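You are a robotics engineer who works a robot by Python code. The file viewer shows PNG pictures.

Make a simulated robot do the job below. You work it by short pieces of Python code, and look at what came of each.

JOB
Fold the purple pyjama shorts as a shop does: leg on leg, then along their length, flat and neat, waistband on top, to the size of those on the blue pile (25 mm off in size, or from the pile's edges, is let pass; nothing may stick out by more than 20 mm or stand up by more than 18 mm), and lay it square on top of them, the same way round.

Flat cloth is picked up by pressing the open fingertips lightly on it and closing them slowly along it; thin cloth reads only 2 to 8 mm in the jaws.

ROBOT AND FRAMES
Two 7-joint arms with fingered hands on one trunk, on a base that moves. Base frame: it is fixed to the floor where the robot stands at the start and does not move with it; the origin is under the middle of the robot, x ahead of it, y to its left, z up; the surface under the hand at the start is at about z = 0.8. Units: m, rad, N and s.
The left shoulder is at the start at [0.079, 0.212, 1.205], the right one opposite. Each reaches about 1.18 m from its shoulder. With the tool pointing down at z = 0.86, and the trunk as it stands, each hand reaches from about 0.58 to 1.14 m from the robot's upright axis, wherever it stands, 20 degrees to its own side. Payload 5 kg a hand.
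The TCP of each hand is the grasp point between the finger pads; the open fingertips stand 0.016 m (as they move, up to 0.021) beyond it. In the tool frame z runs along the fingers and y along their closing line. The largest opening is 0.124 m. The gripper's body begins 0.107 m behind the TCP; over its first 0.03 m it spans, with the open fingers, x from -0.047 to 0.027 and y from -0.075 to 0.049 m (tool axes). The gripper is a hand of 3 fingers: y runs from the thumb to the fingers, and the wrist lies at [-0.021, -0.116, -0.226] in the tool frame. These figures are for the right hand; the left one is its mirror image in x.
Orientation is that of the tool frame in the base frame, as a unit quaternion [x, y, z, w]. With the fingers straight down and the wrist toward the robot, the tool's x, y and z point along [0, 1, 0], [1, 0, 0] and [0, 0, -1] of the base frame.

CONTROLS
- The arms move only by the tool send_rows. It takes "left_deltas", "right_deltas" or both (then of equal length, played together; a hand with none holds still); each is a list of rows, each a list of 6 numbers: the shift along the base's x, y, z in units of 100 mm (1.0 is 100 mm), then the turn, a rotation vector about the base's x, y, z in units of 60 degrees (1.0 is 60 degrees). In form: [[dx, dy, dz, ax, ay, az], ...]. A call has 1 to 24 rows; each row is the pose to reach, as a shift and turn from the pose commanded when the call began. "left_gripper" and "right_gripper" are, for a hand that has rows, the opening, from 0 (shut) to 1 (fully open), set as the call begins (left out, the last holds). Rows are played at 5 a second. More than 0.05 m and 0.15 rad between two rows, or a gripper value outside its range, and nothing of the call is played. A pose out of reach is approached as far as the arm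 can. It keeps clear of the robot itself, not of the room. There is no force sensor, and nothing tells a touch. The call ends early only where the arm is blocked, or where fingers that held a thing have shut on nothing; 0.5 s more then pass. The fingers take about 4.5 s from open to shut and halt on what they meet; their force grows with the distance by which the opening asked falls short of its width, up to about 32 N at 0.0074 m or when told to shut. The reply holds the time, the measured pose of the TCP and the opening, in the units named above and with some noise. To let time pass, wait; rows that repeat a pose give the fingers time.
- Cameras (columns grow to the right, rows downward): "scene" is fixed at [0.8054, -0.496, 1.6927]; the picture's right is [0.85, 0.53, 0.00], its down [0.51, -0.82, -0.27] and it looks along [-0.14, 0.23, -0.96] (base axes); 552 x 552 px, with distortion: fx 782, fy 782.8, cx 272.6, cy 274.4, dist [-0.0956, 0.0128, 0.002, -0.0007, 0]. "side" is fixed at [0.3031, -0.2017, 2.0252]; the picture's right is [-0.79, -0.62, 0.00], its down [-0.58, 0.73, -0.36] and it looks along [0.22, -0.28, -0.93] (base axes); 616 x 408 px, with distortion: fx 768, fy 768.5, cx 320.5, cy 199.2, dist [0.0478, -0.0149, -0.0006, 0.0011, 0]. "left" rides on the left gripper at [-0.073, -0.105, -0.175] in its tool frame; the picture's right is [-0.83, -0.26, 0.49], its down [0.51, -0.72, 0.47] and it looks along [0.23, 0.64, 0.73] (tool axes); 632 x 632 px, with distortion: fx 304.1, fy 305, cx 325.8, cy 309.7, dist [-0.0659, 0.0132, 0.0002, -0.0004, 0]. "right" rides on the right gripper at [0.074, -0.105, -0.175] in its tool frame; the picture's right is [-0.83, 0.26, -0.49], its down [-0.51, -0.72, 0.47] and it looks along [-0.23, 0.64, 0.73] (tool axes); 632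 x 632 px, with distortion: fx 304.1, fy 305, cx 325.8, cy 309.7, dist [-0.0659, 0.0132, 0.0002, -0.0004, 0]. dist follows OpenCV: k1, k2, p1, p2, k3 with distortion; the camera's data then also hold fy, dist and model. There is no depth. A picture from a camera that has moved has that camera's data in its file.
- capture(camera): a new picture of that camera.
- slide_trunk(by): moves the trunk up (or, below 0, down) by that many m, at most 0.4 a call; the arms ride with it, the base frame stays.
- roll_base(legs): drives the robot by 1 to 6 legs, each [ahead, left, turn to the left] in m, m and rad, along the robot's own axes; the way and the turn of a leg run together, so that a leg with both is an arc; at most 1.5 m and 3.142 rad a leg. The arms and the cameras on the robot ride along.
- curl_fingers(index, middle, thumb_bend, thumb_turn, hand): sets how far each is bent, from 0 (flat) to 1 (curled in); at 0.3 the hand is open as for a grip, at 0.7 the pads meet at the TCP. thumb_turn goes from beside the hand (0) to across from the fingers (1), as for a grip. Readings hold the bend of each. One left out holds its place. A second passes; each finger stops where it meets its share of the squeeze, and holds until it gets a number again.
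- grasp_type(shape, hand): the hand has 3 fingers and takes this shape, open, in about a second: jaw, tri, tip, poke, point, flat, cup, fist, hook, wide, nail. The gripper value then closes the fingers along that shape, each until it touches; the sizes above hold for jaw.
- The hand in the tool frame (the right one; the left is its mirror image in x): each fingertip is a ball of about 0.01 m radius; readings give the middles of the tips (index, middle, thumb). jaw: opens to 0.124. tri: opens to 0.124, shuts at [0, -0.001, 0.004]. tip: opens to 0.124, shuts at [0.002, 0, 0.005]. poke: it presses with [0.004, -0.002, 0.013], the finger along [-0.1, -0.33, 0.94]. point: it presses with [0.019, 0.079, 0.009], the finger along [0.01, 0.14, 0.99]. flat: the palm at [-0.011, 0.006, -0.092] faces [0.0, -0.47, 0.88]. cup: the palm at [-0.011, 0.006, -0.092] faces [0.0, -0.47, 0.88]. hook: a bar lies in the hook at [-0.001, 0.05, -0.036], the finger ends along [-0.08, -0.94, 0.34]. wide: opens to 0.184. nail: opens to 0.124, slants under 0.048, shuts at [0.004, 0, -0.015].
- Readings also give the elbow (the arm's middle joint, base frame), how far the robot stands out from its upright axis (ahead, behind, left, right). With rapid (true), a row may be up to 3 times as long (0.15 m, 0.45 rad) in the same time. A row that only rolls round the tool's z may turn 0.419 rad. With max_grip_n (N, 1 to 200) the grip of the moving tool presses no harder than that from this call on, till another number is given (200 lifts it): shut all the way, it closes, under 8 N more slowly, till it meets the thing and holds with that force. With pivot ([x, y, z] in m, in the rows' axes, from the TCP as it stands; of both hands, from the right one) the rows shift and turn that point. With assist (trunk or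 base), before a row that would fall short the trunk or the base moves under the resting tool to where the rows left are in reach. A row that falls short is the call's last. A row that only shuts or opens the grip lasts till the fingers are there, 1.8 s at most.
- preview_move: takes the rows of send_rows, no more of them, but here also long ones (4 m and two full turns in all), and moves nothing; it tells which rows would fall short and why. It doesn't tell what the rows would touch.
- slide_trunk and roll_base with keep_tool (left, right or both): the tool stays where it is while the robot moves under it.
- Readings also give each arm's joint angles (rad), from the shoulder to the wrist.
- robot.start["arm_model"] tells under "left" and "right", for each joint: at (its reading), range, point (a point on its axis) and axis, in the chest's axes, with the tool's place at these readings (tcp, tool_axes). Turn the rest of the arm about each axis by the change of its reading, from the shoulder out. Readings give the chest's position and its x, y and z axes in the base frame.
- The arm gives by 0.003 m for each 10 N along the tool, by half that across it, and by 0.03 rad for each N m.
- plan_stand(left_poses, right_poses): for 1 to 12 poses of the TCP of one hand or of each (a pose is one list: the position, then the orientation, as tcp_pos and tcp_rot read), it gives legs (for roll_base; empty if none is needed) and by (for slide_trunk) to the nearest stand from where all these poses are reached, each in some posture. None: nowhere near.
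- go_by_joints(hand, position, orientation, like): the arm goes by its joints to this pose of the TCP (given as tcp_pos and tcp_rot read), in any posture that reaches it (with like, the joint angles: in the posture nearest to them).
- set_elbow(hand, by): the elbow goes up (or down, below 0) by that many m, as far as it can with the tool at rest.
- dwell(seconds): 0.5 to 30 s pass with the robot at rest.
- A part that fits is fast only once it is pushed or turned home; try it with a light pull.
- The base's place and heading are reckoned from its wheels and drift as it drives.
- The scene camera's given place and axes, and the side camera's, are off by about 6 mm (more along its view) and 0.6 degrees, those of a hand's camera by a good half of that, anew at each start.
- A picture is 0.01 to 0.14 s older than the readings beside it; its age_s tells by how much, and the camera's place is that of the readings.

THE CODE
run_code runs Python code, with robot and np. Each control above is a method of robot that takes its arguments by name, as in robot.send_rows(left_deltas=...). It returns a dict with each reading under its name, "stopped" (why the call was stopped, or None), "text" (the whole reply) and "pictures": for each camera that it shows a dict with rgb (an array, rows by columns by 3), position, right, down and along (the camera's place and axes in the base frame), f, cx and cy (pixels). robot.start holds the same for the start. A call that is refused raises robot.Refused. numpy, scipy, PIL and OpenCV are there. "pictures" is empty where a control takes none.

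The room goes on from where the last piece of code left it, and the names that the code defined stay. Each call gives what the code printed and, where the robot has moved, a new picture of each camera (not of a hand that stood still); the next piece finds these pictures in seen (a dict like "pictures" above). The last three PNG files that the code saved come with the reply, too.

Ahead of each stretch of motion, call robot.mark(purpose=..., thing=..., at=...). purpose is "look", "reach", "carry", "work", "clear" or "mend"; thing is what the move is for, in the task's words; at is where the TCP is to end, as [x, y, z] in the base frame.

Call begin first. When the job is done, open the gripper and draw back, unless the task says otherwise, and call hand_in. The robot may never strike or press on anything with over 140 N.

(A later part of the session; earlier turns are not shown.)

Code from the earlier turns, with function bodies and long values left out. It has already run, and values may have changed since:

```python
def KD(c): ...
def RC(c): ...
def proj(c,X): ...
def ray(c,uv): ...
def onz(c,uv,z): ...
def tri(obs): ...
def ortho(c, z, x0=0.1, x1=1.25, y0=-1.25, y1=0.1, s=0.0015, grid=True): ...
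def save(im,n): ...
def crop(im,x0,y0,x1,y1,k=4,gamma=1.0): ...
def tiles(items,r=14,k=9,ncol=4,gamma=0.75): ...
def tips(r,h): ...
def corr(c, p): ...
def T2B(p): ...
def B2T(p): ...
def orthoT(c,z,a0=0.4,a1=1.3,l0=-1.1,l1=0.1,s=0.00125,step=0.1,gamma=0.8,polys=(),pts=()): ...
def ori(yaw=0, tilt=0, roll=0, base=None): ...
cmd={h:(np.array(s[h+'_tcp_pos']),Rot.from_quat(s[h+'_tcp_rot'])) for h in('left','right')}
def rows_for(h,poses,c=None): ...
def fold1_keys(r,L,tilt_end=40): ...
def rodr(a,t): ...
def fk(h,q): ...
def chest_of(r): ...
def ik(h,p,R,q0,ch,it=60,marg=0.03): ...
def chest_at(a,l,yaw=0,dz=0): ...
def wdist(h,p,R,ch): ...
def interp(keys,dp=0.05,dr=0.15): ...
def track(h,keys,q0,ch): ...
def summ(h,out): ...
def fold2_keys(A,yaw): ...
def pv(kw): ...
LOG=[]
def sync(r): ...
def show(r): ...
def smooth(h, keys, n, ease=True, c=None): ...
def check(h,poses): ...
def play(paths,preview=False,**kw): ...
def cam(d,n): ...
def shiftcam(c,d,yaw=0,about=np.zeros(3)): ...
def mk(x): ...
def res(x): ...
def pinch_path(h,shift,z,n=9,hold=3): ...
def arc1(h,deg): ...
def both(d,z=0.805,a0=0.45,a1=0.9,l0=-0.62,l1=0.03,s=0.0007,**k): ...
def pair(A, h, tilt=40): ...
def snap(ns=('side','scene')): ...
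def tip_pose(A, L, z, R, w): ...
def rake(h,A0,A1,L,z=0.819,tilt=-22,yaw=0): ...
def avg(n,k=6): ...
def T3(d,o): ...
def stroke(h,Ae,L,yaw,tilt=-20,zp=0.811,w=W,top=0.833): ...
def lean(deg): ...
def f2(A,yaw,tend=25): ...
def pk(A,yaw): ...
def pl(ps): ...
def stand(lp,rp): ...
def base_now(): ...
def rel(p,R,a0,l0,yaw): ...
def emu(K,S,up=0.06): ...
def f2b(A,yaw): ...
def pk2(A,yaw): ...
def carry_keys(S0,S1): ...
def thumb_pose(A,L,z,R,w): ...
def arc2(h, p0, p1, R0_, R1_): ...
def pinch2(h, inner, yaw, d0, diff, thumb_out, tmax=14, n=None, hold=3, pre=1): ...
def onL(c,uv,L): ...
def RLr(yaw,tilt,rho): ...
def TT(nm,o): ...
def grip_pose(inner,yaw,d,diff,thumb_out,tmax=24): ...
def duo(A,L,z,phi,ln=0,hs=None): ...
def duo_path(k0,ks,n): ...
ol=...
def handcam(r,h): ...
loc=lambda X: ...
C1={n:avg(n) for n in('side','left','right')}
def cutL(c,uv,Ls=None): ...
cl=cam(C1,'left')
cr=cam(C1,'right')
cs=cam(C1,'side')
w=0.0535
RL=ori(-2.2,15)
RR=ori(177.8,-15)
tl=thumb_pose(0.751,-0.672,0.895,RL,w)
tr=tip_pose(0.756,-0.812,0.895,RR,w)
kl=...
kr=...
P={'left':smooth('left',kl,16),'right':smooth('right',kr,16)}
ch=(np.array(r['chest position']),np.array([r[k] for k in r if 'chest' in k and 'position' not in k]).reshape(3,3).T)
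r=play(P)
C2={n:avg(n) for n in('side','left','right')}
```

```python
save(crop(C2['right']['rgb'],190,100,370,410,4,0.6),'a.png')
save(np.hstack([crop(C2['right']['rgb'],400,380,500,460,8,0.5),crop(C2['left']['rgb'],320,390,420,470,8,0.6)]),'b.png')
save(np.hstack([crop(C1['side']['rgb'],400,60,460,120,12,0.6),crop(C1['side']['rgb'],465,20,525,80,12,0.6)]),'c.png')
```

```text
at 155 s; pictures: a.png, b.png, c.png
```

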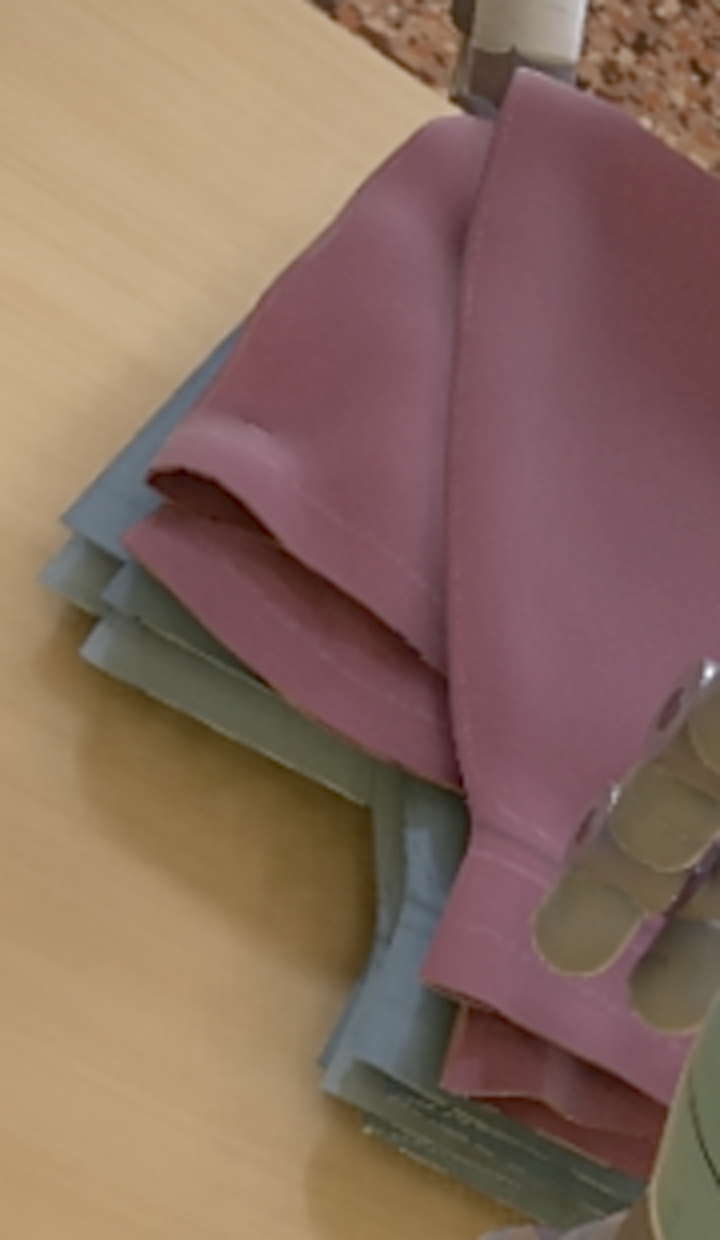

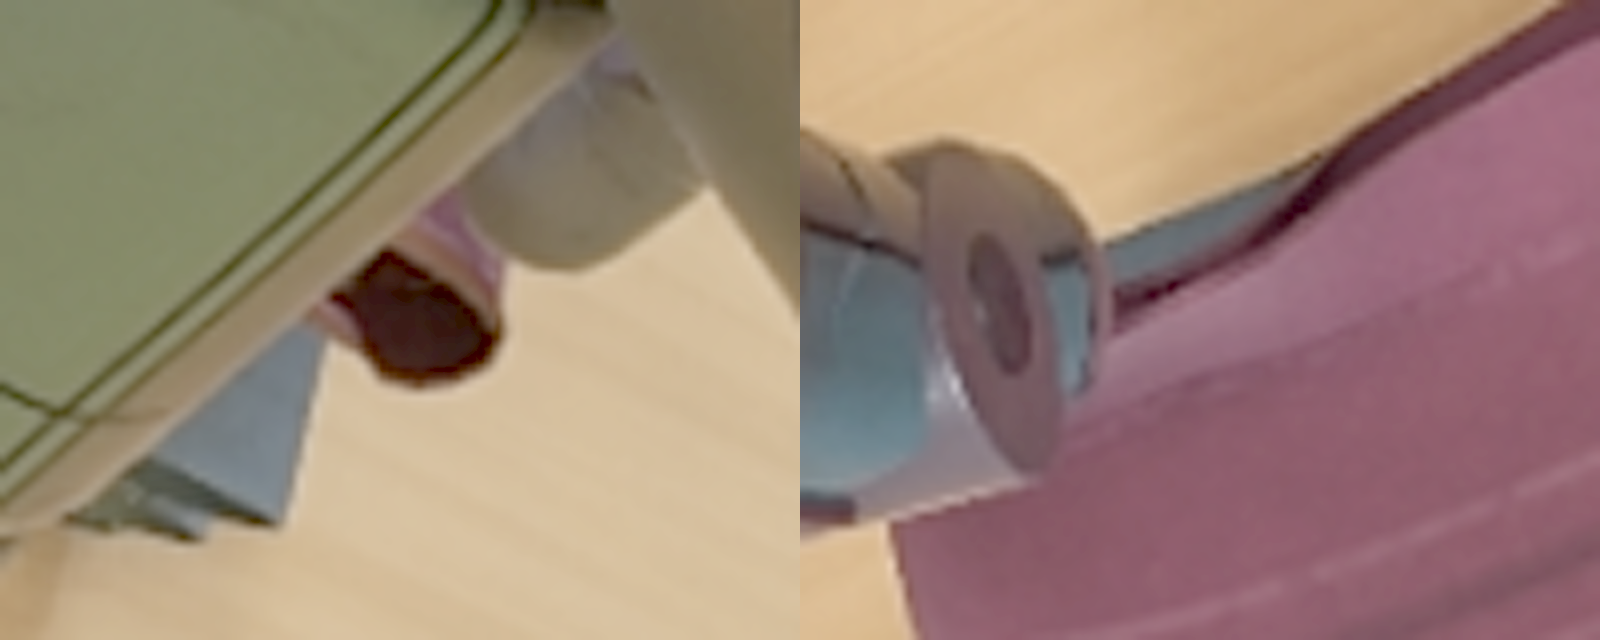

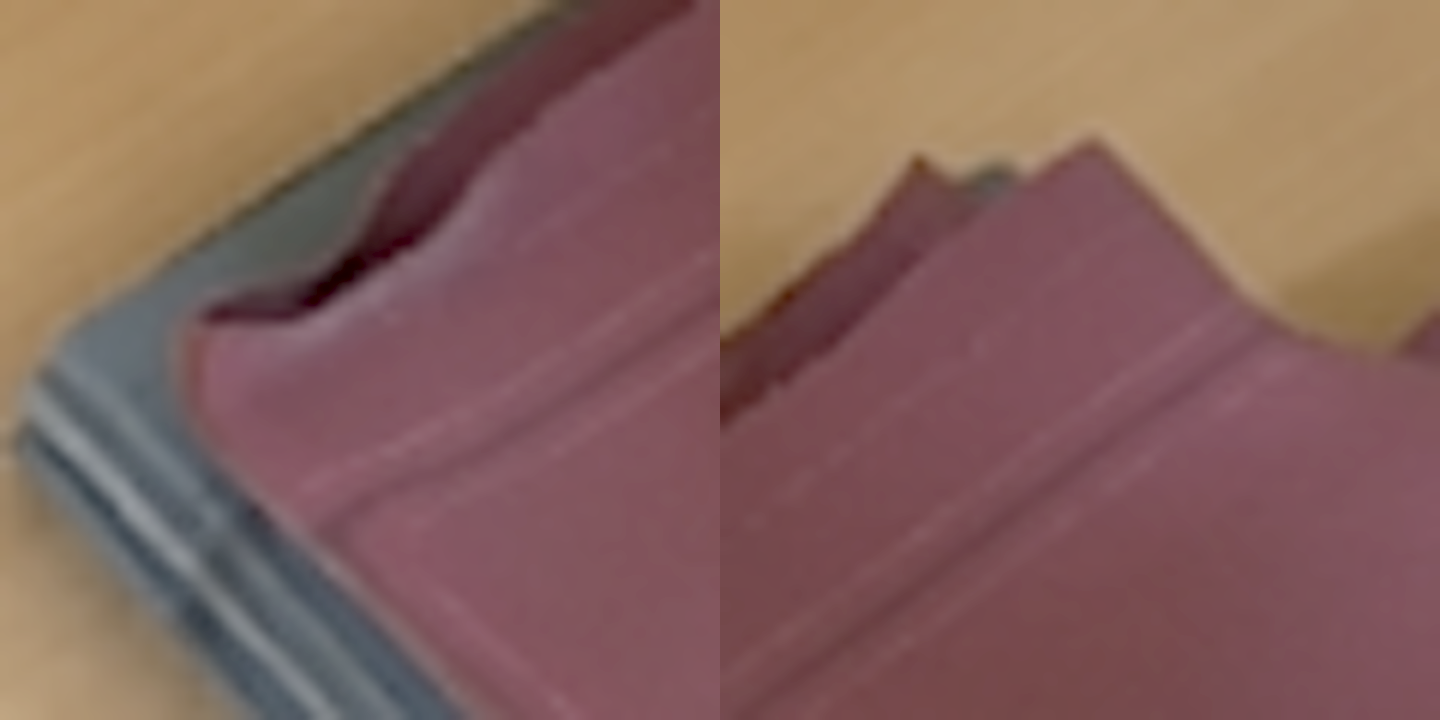

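```python
R2=lambda x,y:(190+x/4-0.375,100+y/4-0.375)
S6=lambda x,y:(390+x/6-0.42,20+y/6-0.42)
TT('top waist corner',[(C2,'right',R2(422,983)),(C1,'side',(465+(1095-720)/12-0.46,20+133/12-0.46))])
TT('inner waist corner',[(C2,'right',R2(441,1090)),(C1,'side',(465+(918-720)/12-0.46,20+152/12-0.46))])
TT('band seam side',[(C2,'right',R2(470,825)),(C1,'side',(465+(1262-720)/12-0.46,20+315/12-0.46))])
TT('upper hem corner',[(C2,'right',R2(146,482)),(C1,'side',S6(1073,72)),(C1,'right',(80+112/3,300+824/3))])
TT('lower hem corner',[(C2,'right',R2(122,542)),(C1,'side',S6(1027,62)),(C1,'right',(80+85/3,300+870/3))])
TT('blue hem corner',[(C2,'right',R2(60,519)),(C1,'right',(80+42/3,300+772/3))])
TT('fold corner top',[(C2,'right',R2(517,68)),(C1,'right',(80+595/3,300+92/3))])
TT('fold corner low',[(C2,'right',R2(440,118)),(C1,'right',(80+510/3,300+168/3))])
TT('loop left end',[(C2,'right',(400+503/8-.44,380+335/8-.44)),(C1,'side',(400+200/12-.46,60+322/12-.46))])
TT('loop top',[(C2,'right',(400+385/8-.44,380+245/8-.44)),(C1,'side',(400+300/12-.46,60+322/12-.46))])
TT('loop top2',[(C2,'right',(400+460/8-.44,380+280/8-.44)),(C1,'side',(400+250/12-.46,60+324/12-.46))])
TT('blue waist left',[(C2,'right',(400+280/8-.44,380+525/8-.44)),(C1,'side',(400+55/12-.46,60+345/12-.46))])
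TT('blue waist right',[(C2,'right',R2(325,1085)),(C1,'side',(465+(1005-720)/12-0.46,20+160/12-0.46))])
save(np.hstack([orthoT(cam(C2,'left'),0.855,0.66,0.82,-0.9,-0.6,0.0004,0.02,0.7,polys=[ol]),orthoT(cam(C1,'side'),0.855,0.66,0.82,-0.9,-0.6,0.0004,0.02,0.7,polys=[ol])]),'a.png')
```

```text
top waist corner [ 0.7729 -0.8379  0.8641] [(0.2, 0.7), (0.3, 0.1)]
inner waist corner [ 0.7896 -0.8218  0.8532] [(0.3, 1.5), (0.7, 0.2)]
band seam side [ 0.7351 -0.8405  0.8603] [(0.7, 2.4), (1.3, 0.1)]
upper hem corner [ 0.6966 -0.9402  0.8595] [(1.3, -0.5), (-0.7, 0.3), (-3.5, 0.3)]
lower hem corner [ 0.7093 -0.9391  0.8507] [(0.5, 0.3), (0.1, 0.3), (-1.4, 1.1)]
blue hem corner [ 0.7033 -0.9561  0.8346] [(1.0, 0.4), (-1.6, -0.0)]
fold corner top [ 0.5261 -0.9196  0.8722] [(1.4, 0.4), (-2.2, -0.5)]
fold corner low [ 0.5504 -0.9296  0.8634] [(2.2, 0.8), (-3.4, -0.7)]
loop left end [ 0.7675 -0.6512  0.8702] [(0.3, 1.1), (0.5, 0.3)]
loop top [ 0.7616 -0.6659  0.8632] [(0.3, 1.0), (0.5, 0.3)]
loop top2 [ 0.7634 -0.6577  0.8684] [(0.4, 1.5), (0.7, 0.4)]
blue waist left [ 0.7921 -0.648   0.8338] [(-0.1, -0.4), (-0.2, -0.1)]
blue waist right [ 0.7922 -0.8432  0.8301] [(-0.4, -2.3), (-1.2, -0.2)]
at 155 s; pictures: a.png
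```

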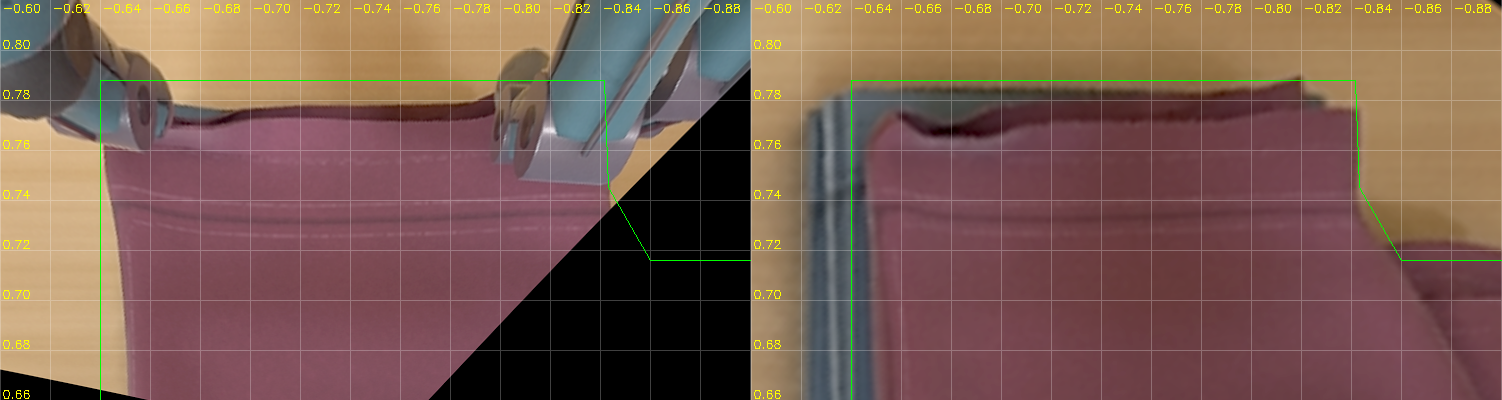

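```python
def zerr(r,h): return (r[h+'_tcp_pos'][2]-cmd[h][0][2])*1000
lp=lambda A,L,z:thumb_pose(A,L,z,RL,w)
rp=lambda A,L,z:tip_pose(A,L,z,RR,w)
P={'left':smooth('left',[lp(0.753,-0.661,0.884),lp(0.753,-0.660,0.857)],7),'right':smooth('right',[rp(0.756,-0.813,0.882),rp(0.756,-0.813,0.854)],7)}
robot.mark(purpose='reach',thing='waistband of the purple pyjama shorts',at=[float(x) for x in P['right'][-1][0]])
r=play(P); show(r)
for h in('left','right'): print(h,np.round(B2T(tips(r,h)),4))
C3={n:avg(n,4) for n in('side','left','right')}
save(crop(C3['left']['rgb'],232,232,632,560,3,0.7),'a.png')
save(crop(C3['right']['rgb'],160,80,520,480,3,0.6),'b.png')
```

```text
t 156.4 stopped None base [-0.2369, -1.0494, 0.296] chest [-0.1798, -1.0308, 1.216]
left T [ 0.7871 -0.6627  0.8755] err mm [-1.5 -1.3  4.8] rot err [ 0.08  0.13 -0.04] w 0.0524 bend [0.53, 0.53, 0.53, 1.0]
    tips [[-0.0078, 0.0348, 0.0051], [0.0159, 0.0354, 0.0049], [0.0, -0.0355, 0.0031]] q [1.883, 0.574, -1.593, 1.67, 0.768, -0.716, 0.82]
right T [ 0.7881 -0.8152  0.8752] err mm [-2.3 -0.9  6.8] rot err [-0.02  0.52 -0.22] w 0.0509 bend [0.55, 0.55, 0.52, 1.0]
    tips [[0.0071, 0.0333, 0.0045], [-0.015, 0.034, 0.0038], [-0.0001, -0.0368, 0.0032]] q [1.991, 0.644, -1.599, 1.405, 1.894, -1.559, -1.791]
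left [[ 0.8217 -0.6719  0.8795]
 [ 0.8231 -0.6482  0.8799]
 [ 0.7536 -0.6614  0.8634]]
right [[ 0.7567 -0.821   0.8625]
 [ 0.7567 -0.7989  0.863 ]
 [ 0.8245 -0.8167  0.8813]]
at 156 s; pictures: scene, right, left, side, a.png, b.png
```

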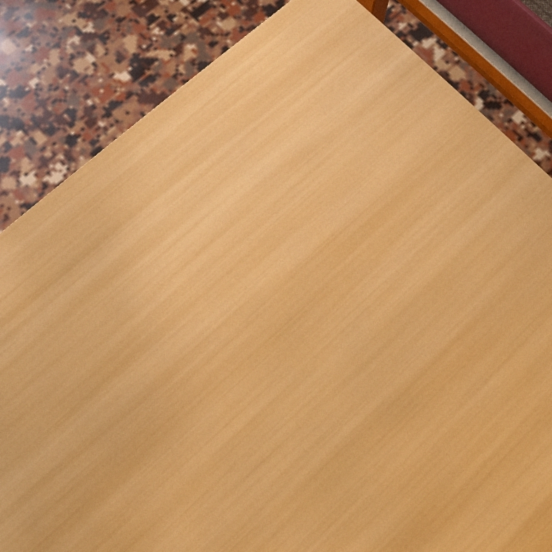

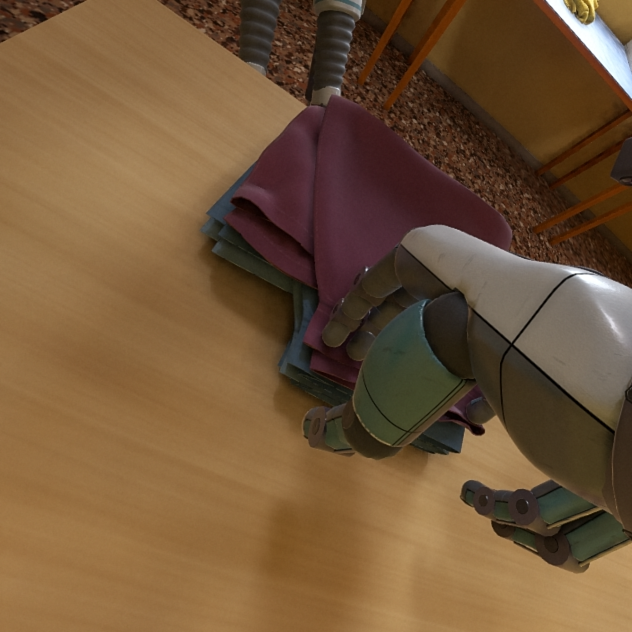

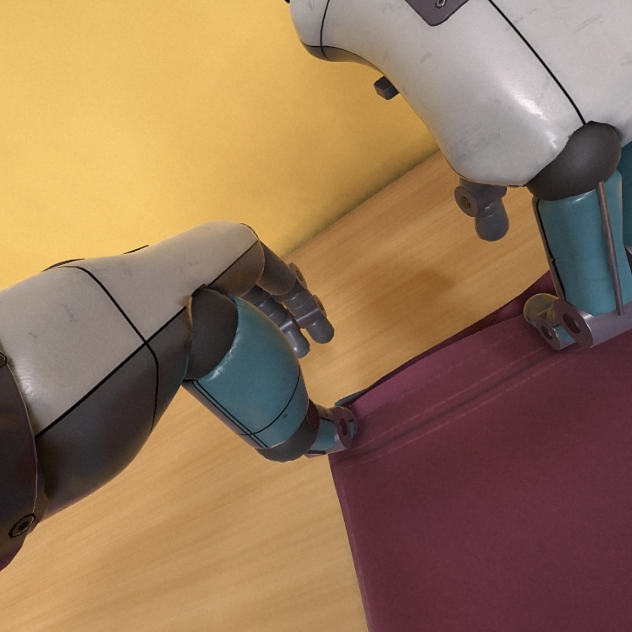

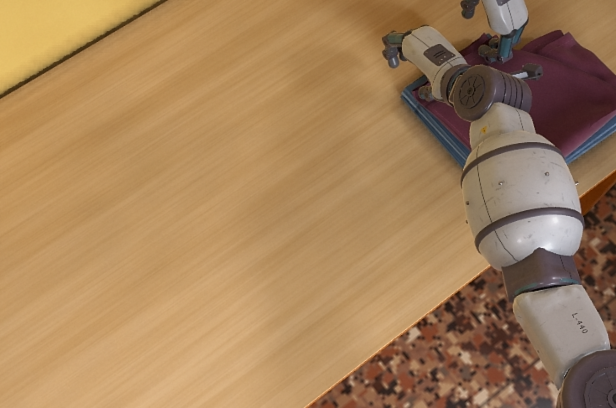

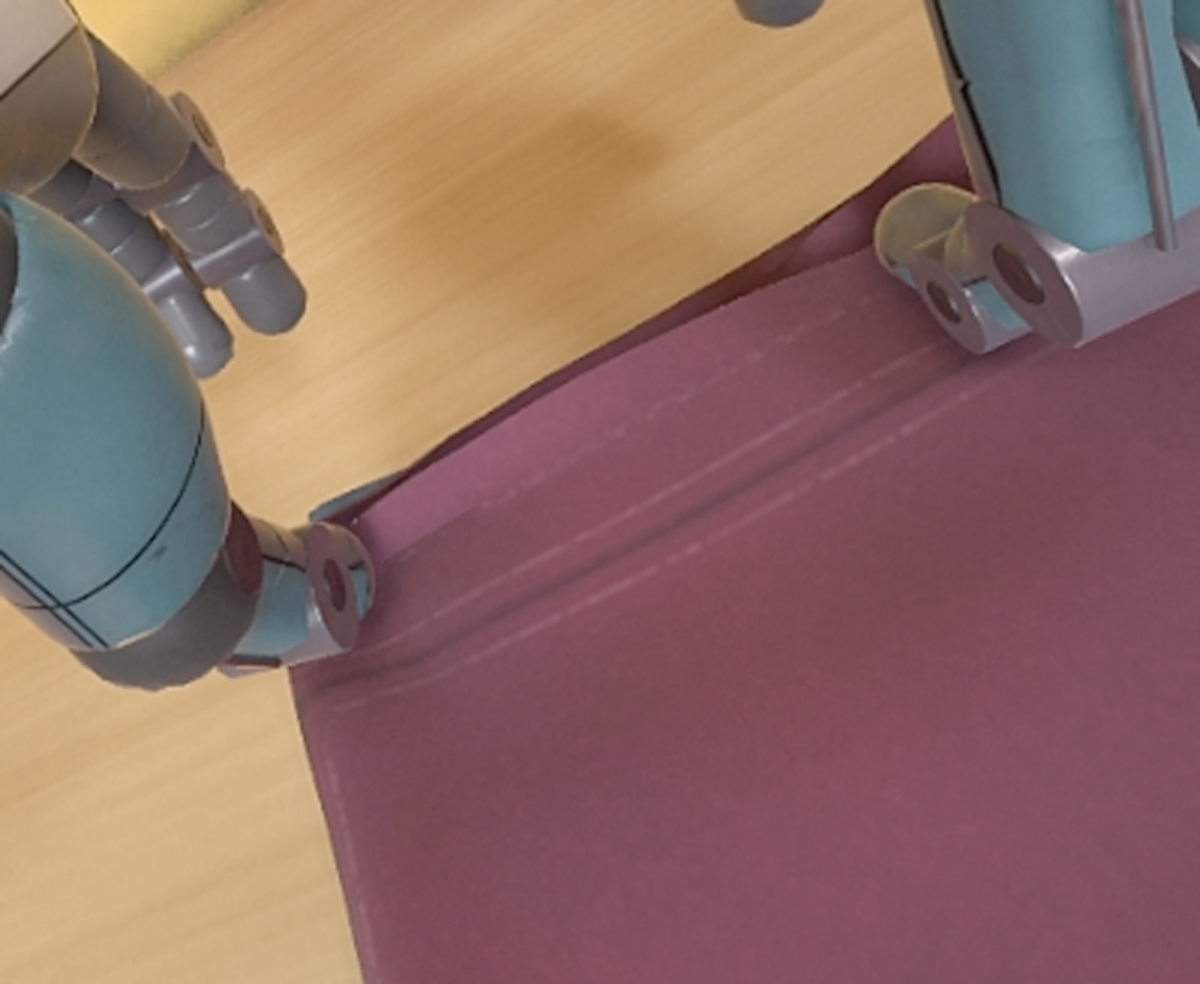

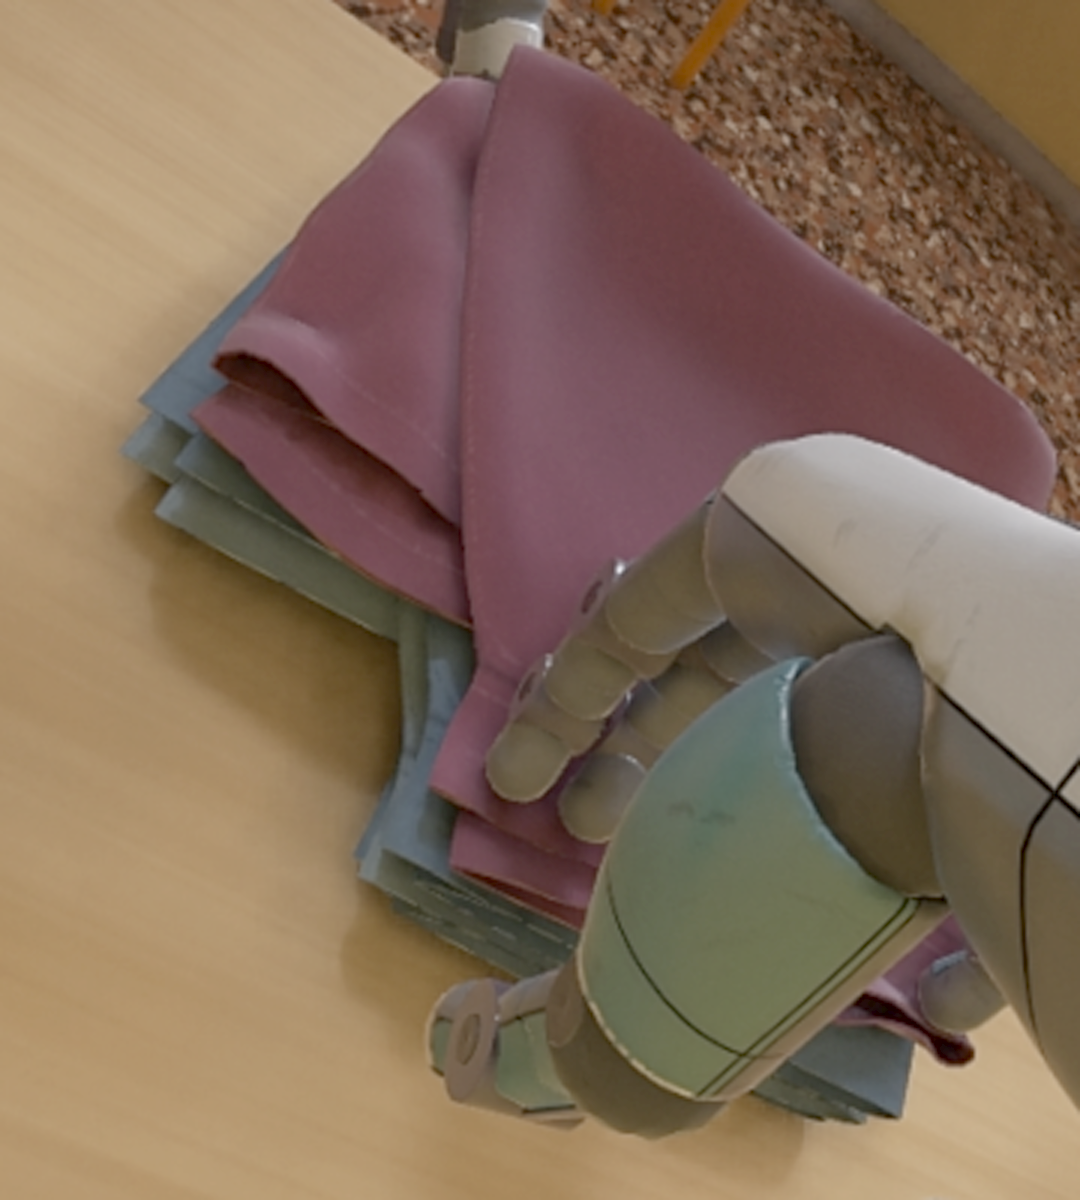

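```python
zl,zr=0.8625,0.8622
s=[0,0,0.08,0.22,0.42,0.62,0.8,0.93,1.0]
P={'left':[lp(0.753,-0.660,0.861)]+[lp(0.753+0.019*u,-0.660+0.001*u,zl) for u in s[1:]],'right':[rp(0.756,-0.813,0.860)]+[rp(0.756+0.014*u,-0.813+0.001*u,zr) for u in s[1:]]}
robot.mark(purpose='work',thing='waistband of the purple pyjama shorts',at=[float(x) for x in P['right'][-1][0]])
r=play(P); show(r)
for h in('left','right'): print(h,np.round(B2T(tips(r,h)),4))
C4={n:avg(n,4) for n in('side','left','right')}
save(np.hstack([orthoT(cam(C4,'left'),0.857,0.66,0.82,-0.9,-0.6,0.0004,0.02,0.7,polys=[ol]),orthoT(cam(C3,'left'),0.857,0.66,0.82,-0.9,-0.6,0.0004,0.02,0.7,polys=[ol])]),'a.png')
save(crop(C4['right']['rgb'],160,60,540,480,3,0.6),'b.png')
save(np.hstack([crop(C3['side']['rgb'],390,10,616,220,3.5,0.7),crop(C4['side']['rgb'],390,10,616,220,3.5,0.7)]),'c.png')
```

```text
t 158.8 stopped None base [-0.2369, -1.0494, 0.296] chest [-0.1778, -1.0303, 1.216]
left T [ 0.8075 -0.6607  0.8768] err mm [-0.1 -0.4  0.6] rot err [ 0.1  -0.03 -0.04] w 0.0521 bend [0.53, 0.53, 0.54, 1.0]
    tips [[-0.0078, 0.0348, 0.0051], [0.0159, 0.0354, 0.0049], [0.0002, -0.0364, 0.0049]] q [1.899, 0.541, -1.604, 1.616, 0.791, -0.696, 0.805]
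right T [ 0.8043 -0.8141  0.8774] err mm [-0.  -0.8  0.8] rot err [ 0.1   0.13 -0.2 ] w 0.0532 bend [0.54, 0.54, 0.52, 1.0]
    tips [[0.0073, 0.0354, 0.0046], [-0.0146, 0.0353, 0.0039], [-0.0001, -0.0368, 0.0032]] q [1.991, 0.637, -1.588, 1.367, 1.887, -1.573, -1.819]
left [[ 0.8421 -0.6699  0.8809]
 [ 0.8435 -0.6463  0.8813]
 [ 0.7736 -0.6592  0.8626]]
right [[ 0.771  -0.82    0.8639]
 [ 0.7719 -0.7981  0.8646]
 [ 0.8407 -0.8155  0.8837]]
at 159 s; pictures: scene, right, left, side, a.png, b.png, c.png
```

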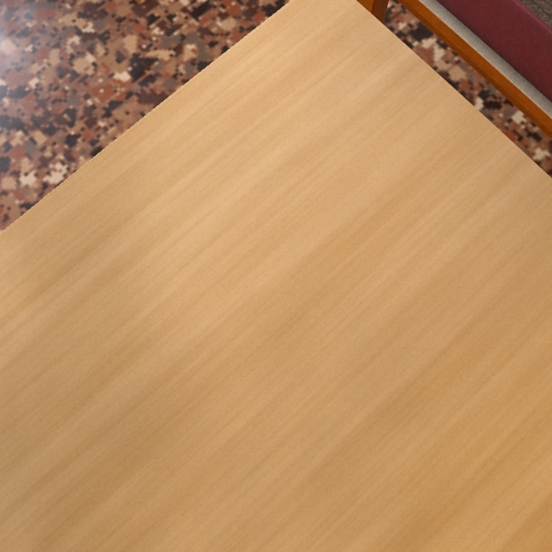

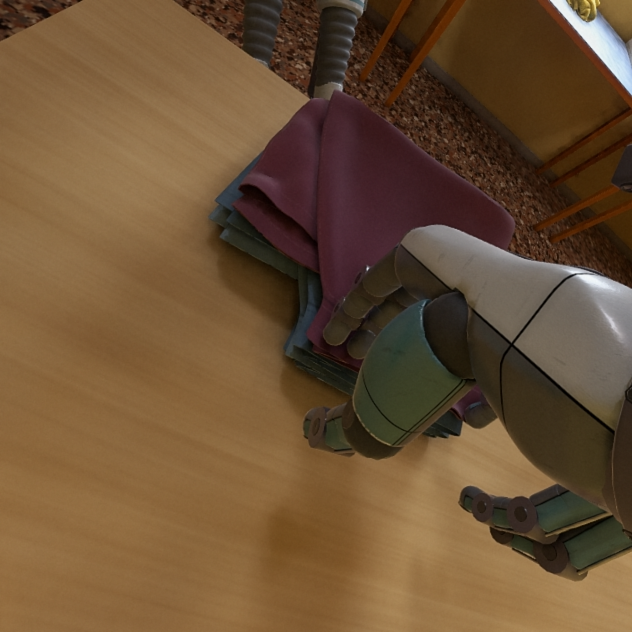

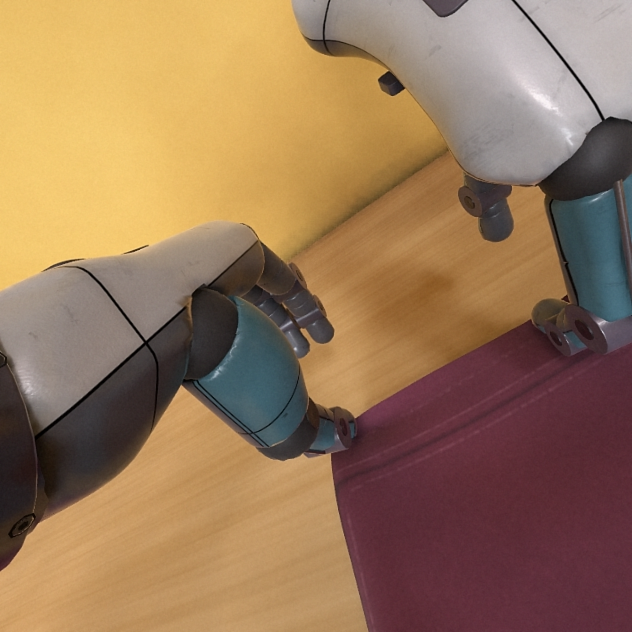

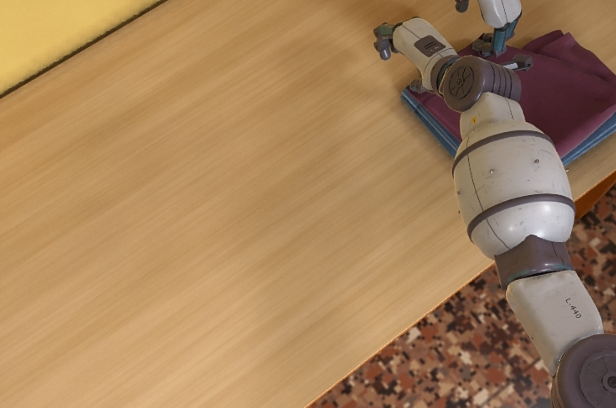

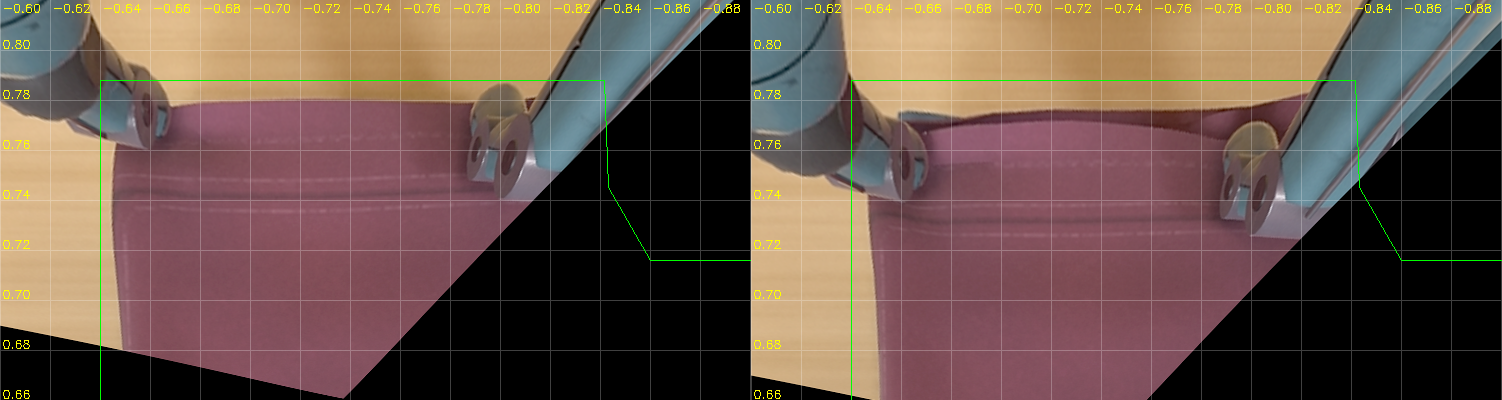

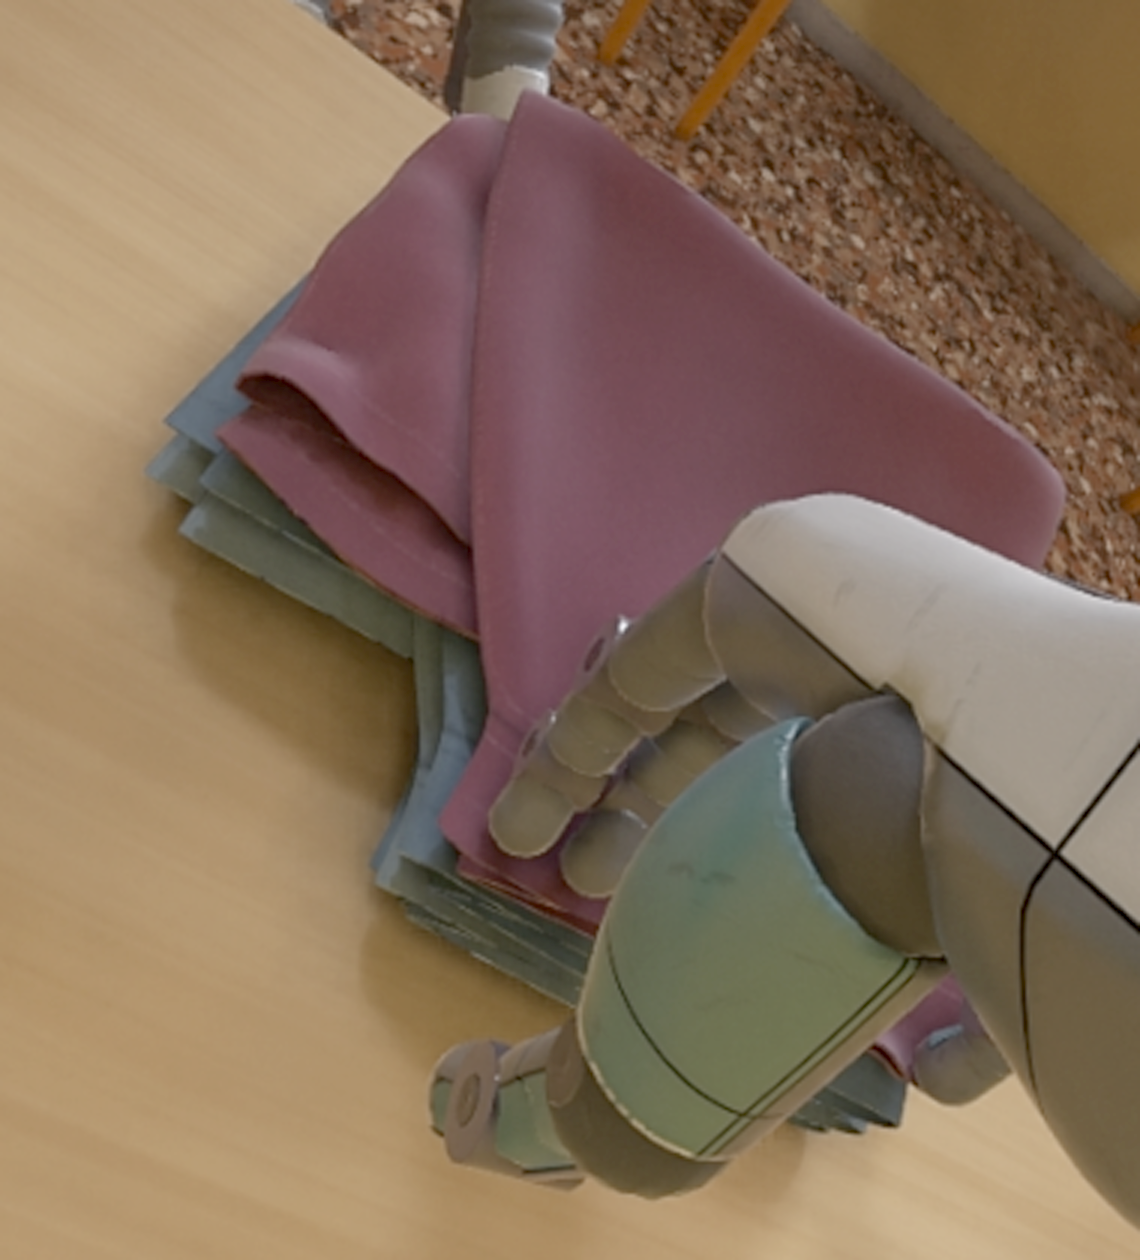

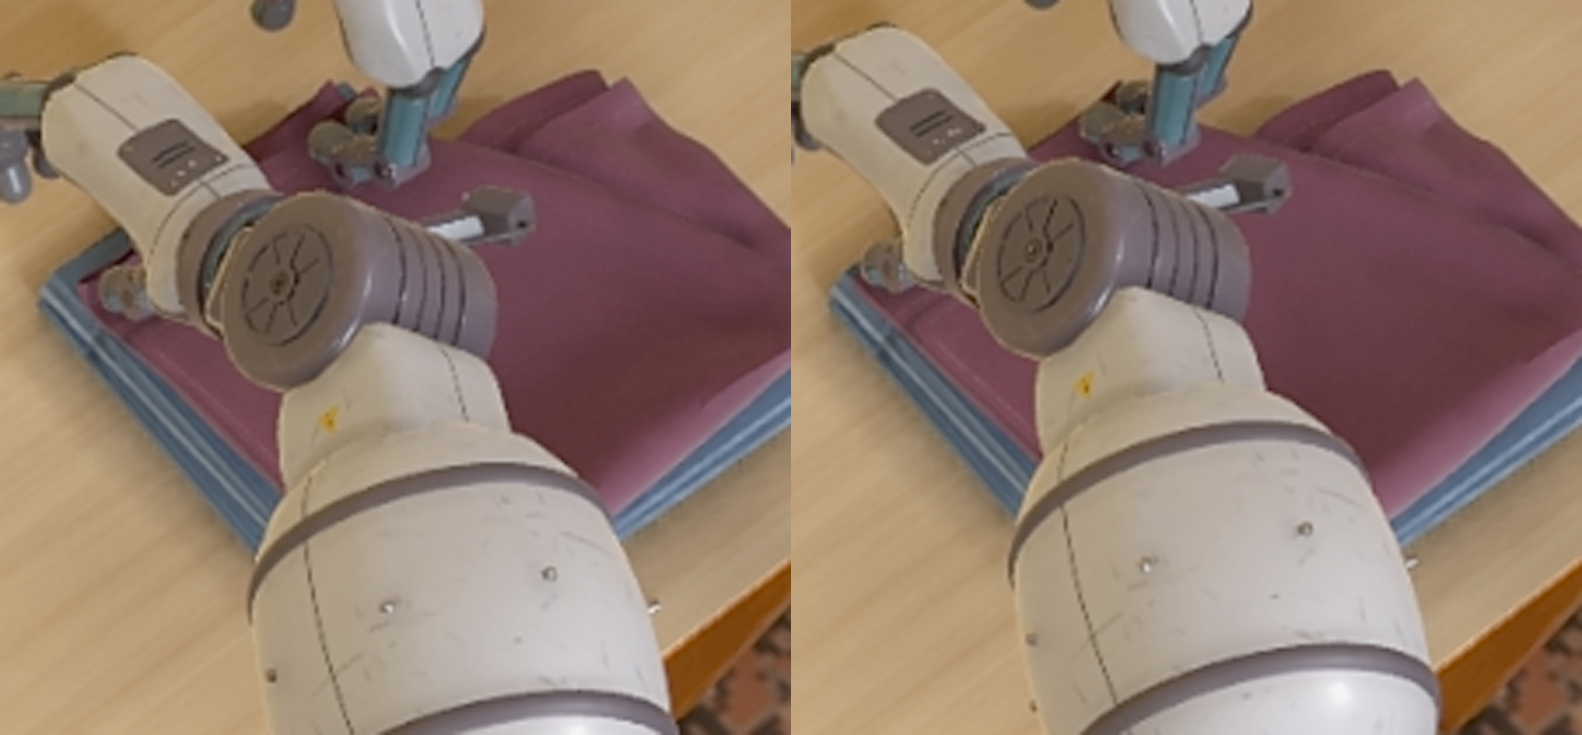

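```python
RL2=ori(-1,-9); RR2=ori(179,-11)
lf=lambda A,L,z:tip_pose(A,L,z,RL2,w)
rf=lambda A,L,z:tip_pose(A,L,z,RR2,w)
kl=[lp(0.772,-0.659,0.885),(T2B([0.76,-0.667,0.925]),ori(-2,11)),(T2B([0.60,-0.70,0.937]),ori(-1.3,-3)),lf(0.537,-0.715,0.922)]
kr=[rp(0.770,-0.812,0.885),(T2B([0.765,-0.82,0.925]),ori(178,-14)),(T2B([0.64,-0.845,0.937]),ori(178.7,-12)),rf(0.539,-0.858,0.922)]
P={'left':smooth('left',kl,15),'right':smooth('right',kr,15)}
play(P,True)
r=LOG[-1]; ch=(np.array(r['chest position']),np.array(r['chest axes']).T)
for h in('left','right'):
    o=track(h,P[h],r[h+'_joint angles'],ch)
    for q,e,pts in o[::4]+[o[-1]]: print(h,np.round(q,2),round(e,4),'elbow',np.round(B2T(pts[3]),3),'wrist',np.round(B2T(pts[5]),3))
    print([np.round(B2T(p),3).tolist() for p,_ in P[h][:5]])
```

```text
{'left': array([0.03, 0.04]), 'right': array([0.025, 0.008])} every row is in reach
left [ 1.91  0.54 -1.6   1.62  0.81 -0.7   0.8 ] 0.0001 elbow [ 0.241 -0.444  1.13 ] wrist [ 0.638 -0.633  1.074]
left [ 2.    0.64 -1.61  1.82  0.94 -0.87  0.8 ] 0.0 elbow [ 0.206 -0.42   1.17 ] wrist [ 0.585 -0.646  1.135]
left [ 2.06  0.74 -1.63  2.04  1.05 -1.05  0.85] 0.0 elbow [ 0.163 -0.401  1.193] wrist [ 0.514 -0.671  1.164]
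left [ 2.09  0.84 -1.65  2.23  1.12 -1.17  0.91] 0.0001 elbow [ 0.116 -0.387  1.203] wrist [ 0.44  -0.689  1.173]
left [ 2.09  0.86 -1.65  2.28  1.13 -1.19  0.92] 0.0 elbow [ 0.105 -0.384  1.203] wrist [ 0.423 -0.692  1.174]
[[0.808, -0.66, 0.886], [0.807, -0.66, 0.902], [0.786, -0.663, 0.917], [0.757, -0.668, 0.925], [0.732, -0.672, 0.929]]
right [ 2.    0.64 -1.59  1.37  1.89 -1.58 -1.81] 0.0 elbow [ 0.707 -1.209  1.17 ] wrist [ 0.859 -0.794  1.132]
right [ 2.04  0.69 -1.56  1.54  1.94 -1.6  -1.7 ] 0.0 elbow [ 0.707 -1.233  1.187] wrist [ 0.812 -0.803  1.174]
right [ 2.04  0.75 -1.56  1.76  1.96 -1.54 -1.54] 0.0 elbow [ 0.705 -1.261  1.188] wrist [ 0.736 -0.819  1.181]
right [ 2.03  0.78 -1.56  1.96  1.96 -1.48 -1.4 ] 0.0 elbow [ 0.703 -1.276  1.185] wrist [ 0.662 -0.835  1.179]
right [ 2.03  0.78 -1.56  2.    1.96 -1.46 -1.37] 0.0 elbow [ 0.703 -1.278  1.184] wrist [ 0.645 -0.839  1.177]
[[0.804, -0.813, 0.884], [0.804, -0.813, 0.898], [0.795, -0.815, 0.913], [0.772, -0.819, 0.923], [0.753, -0.822, 0.927]]
at 159 s; pictures: scene, side
```

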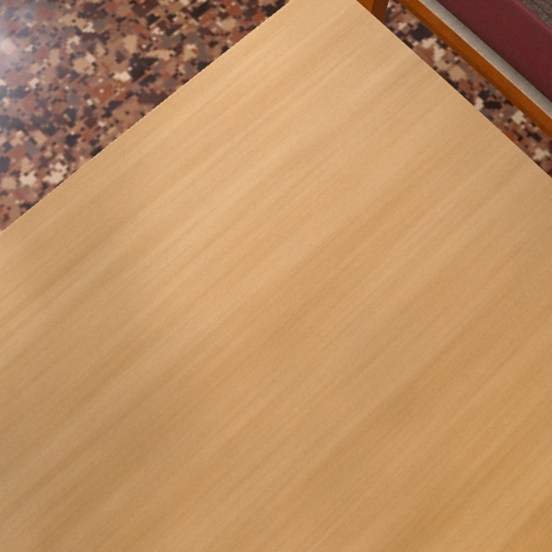

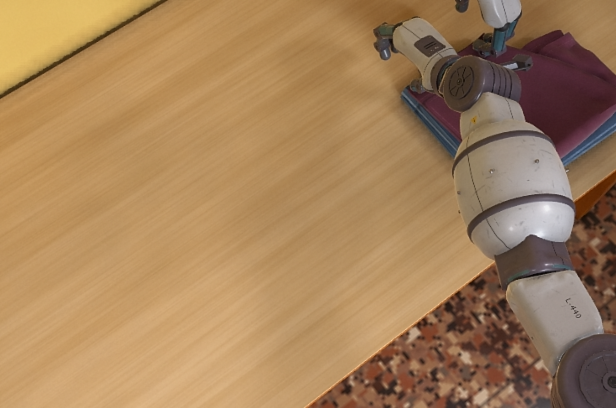

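```python
robot.mark(purpose='reach',thing='cross fold of the purple pyjama shorts',at=[float(x) for x in P['right'][-1][0]])
PP=P
r=play({h:PP[h][:3] for h in PP})
C5={n:avg(n,5) for n in('side','left','right')}
save(crop(C5['left']['rgb'],232,232,632,560,3,0.7),'a.png')
save(crop(C5['right']['rgb'],180,80,540,480,3,0.6),'b.png')
save(crop(C5['side']['rgb'],390,10,616,220,5,0.7),'c.png')
```

```text
at 161 s; pictures: scene, right, left, side, a.png, b.png, c.png
```

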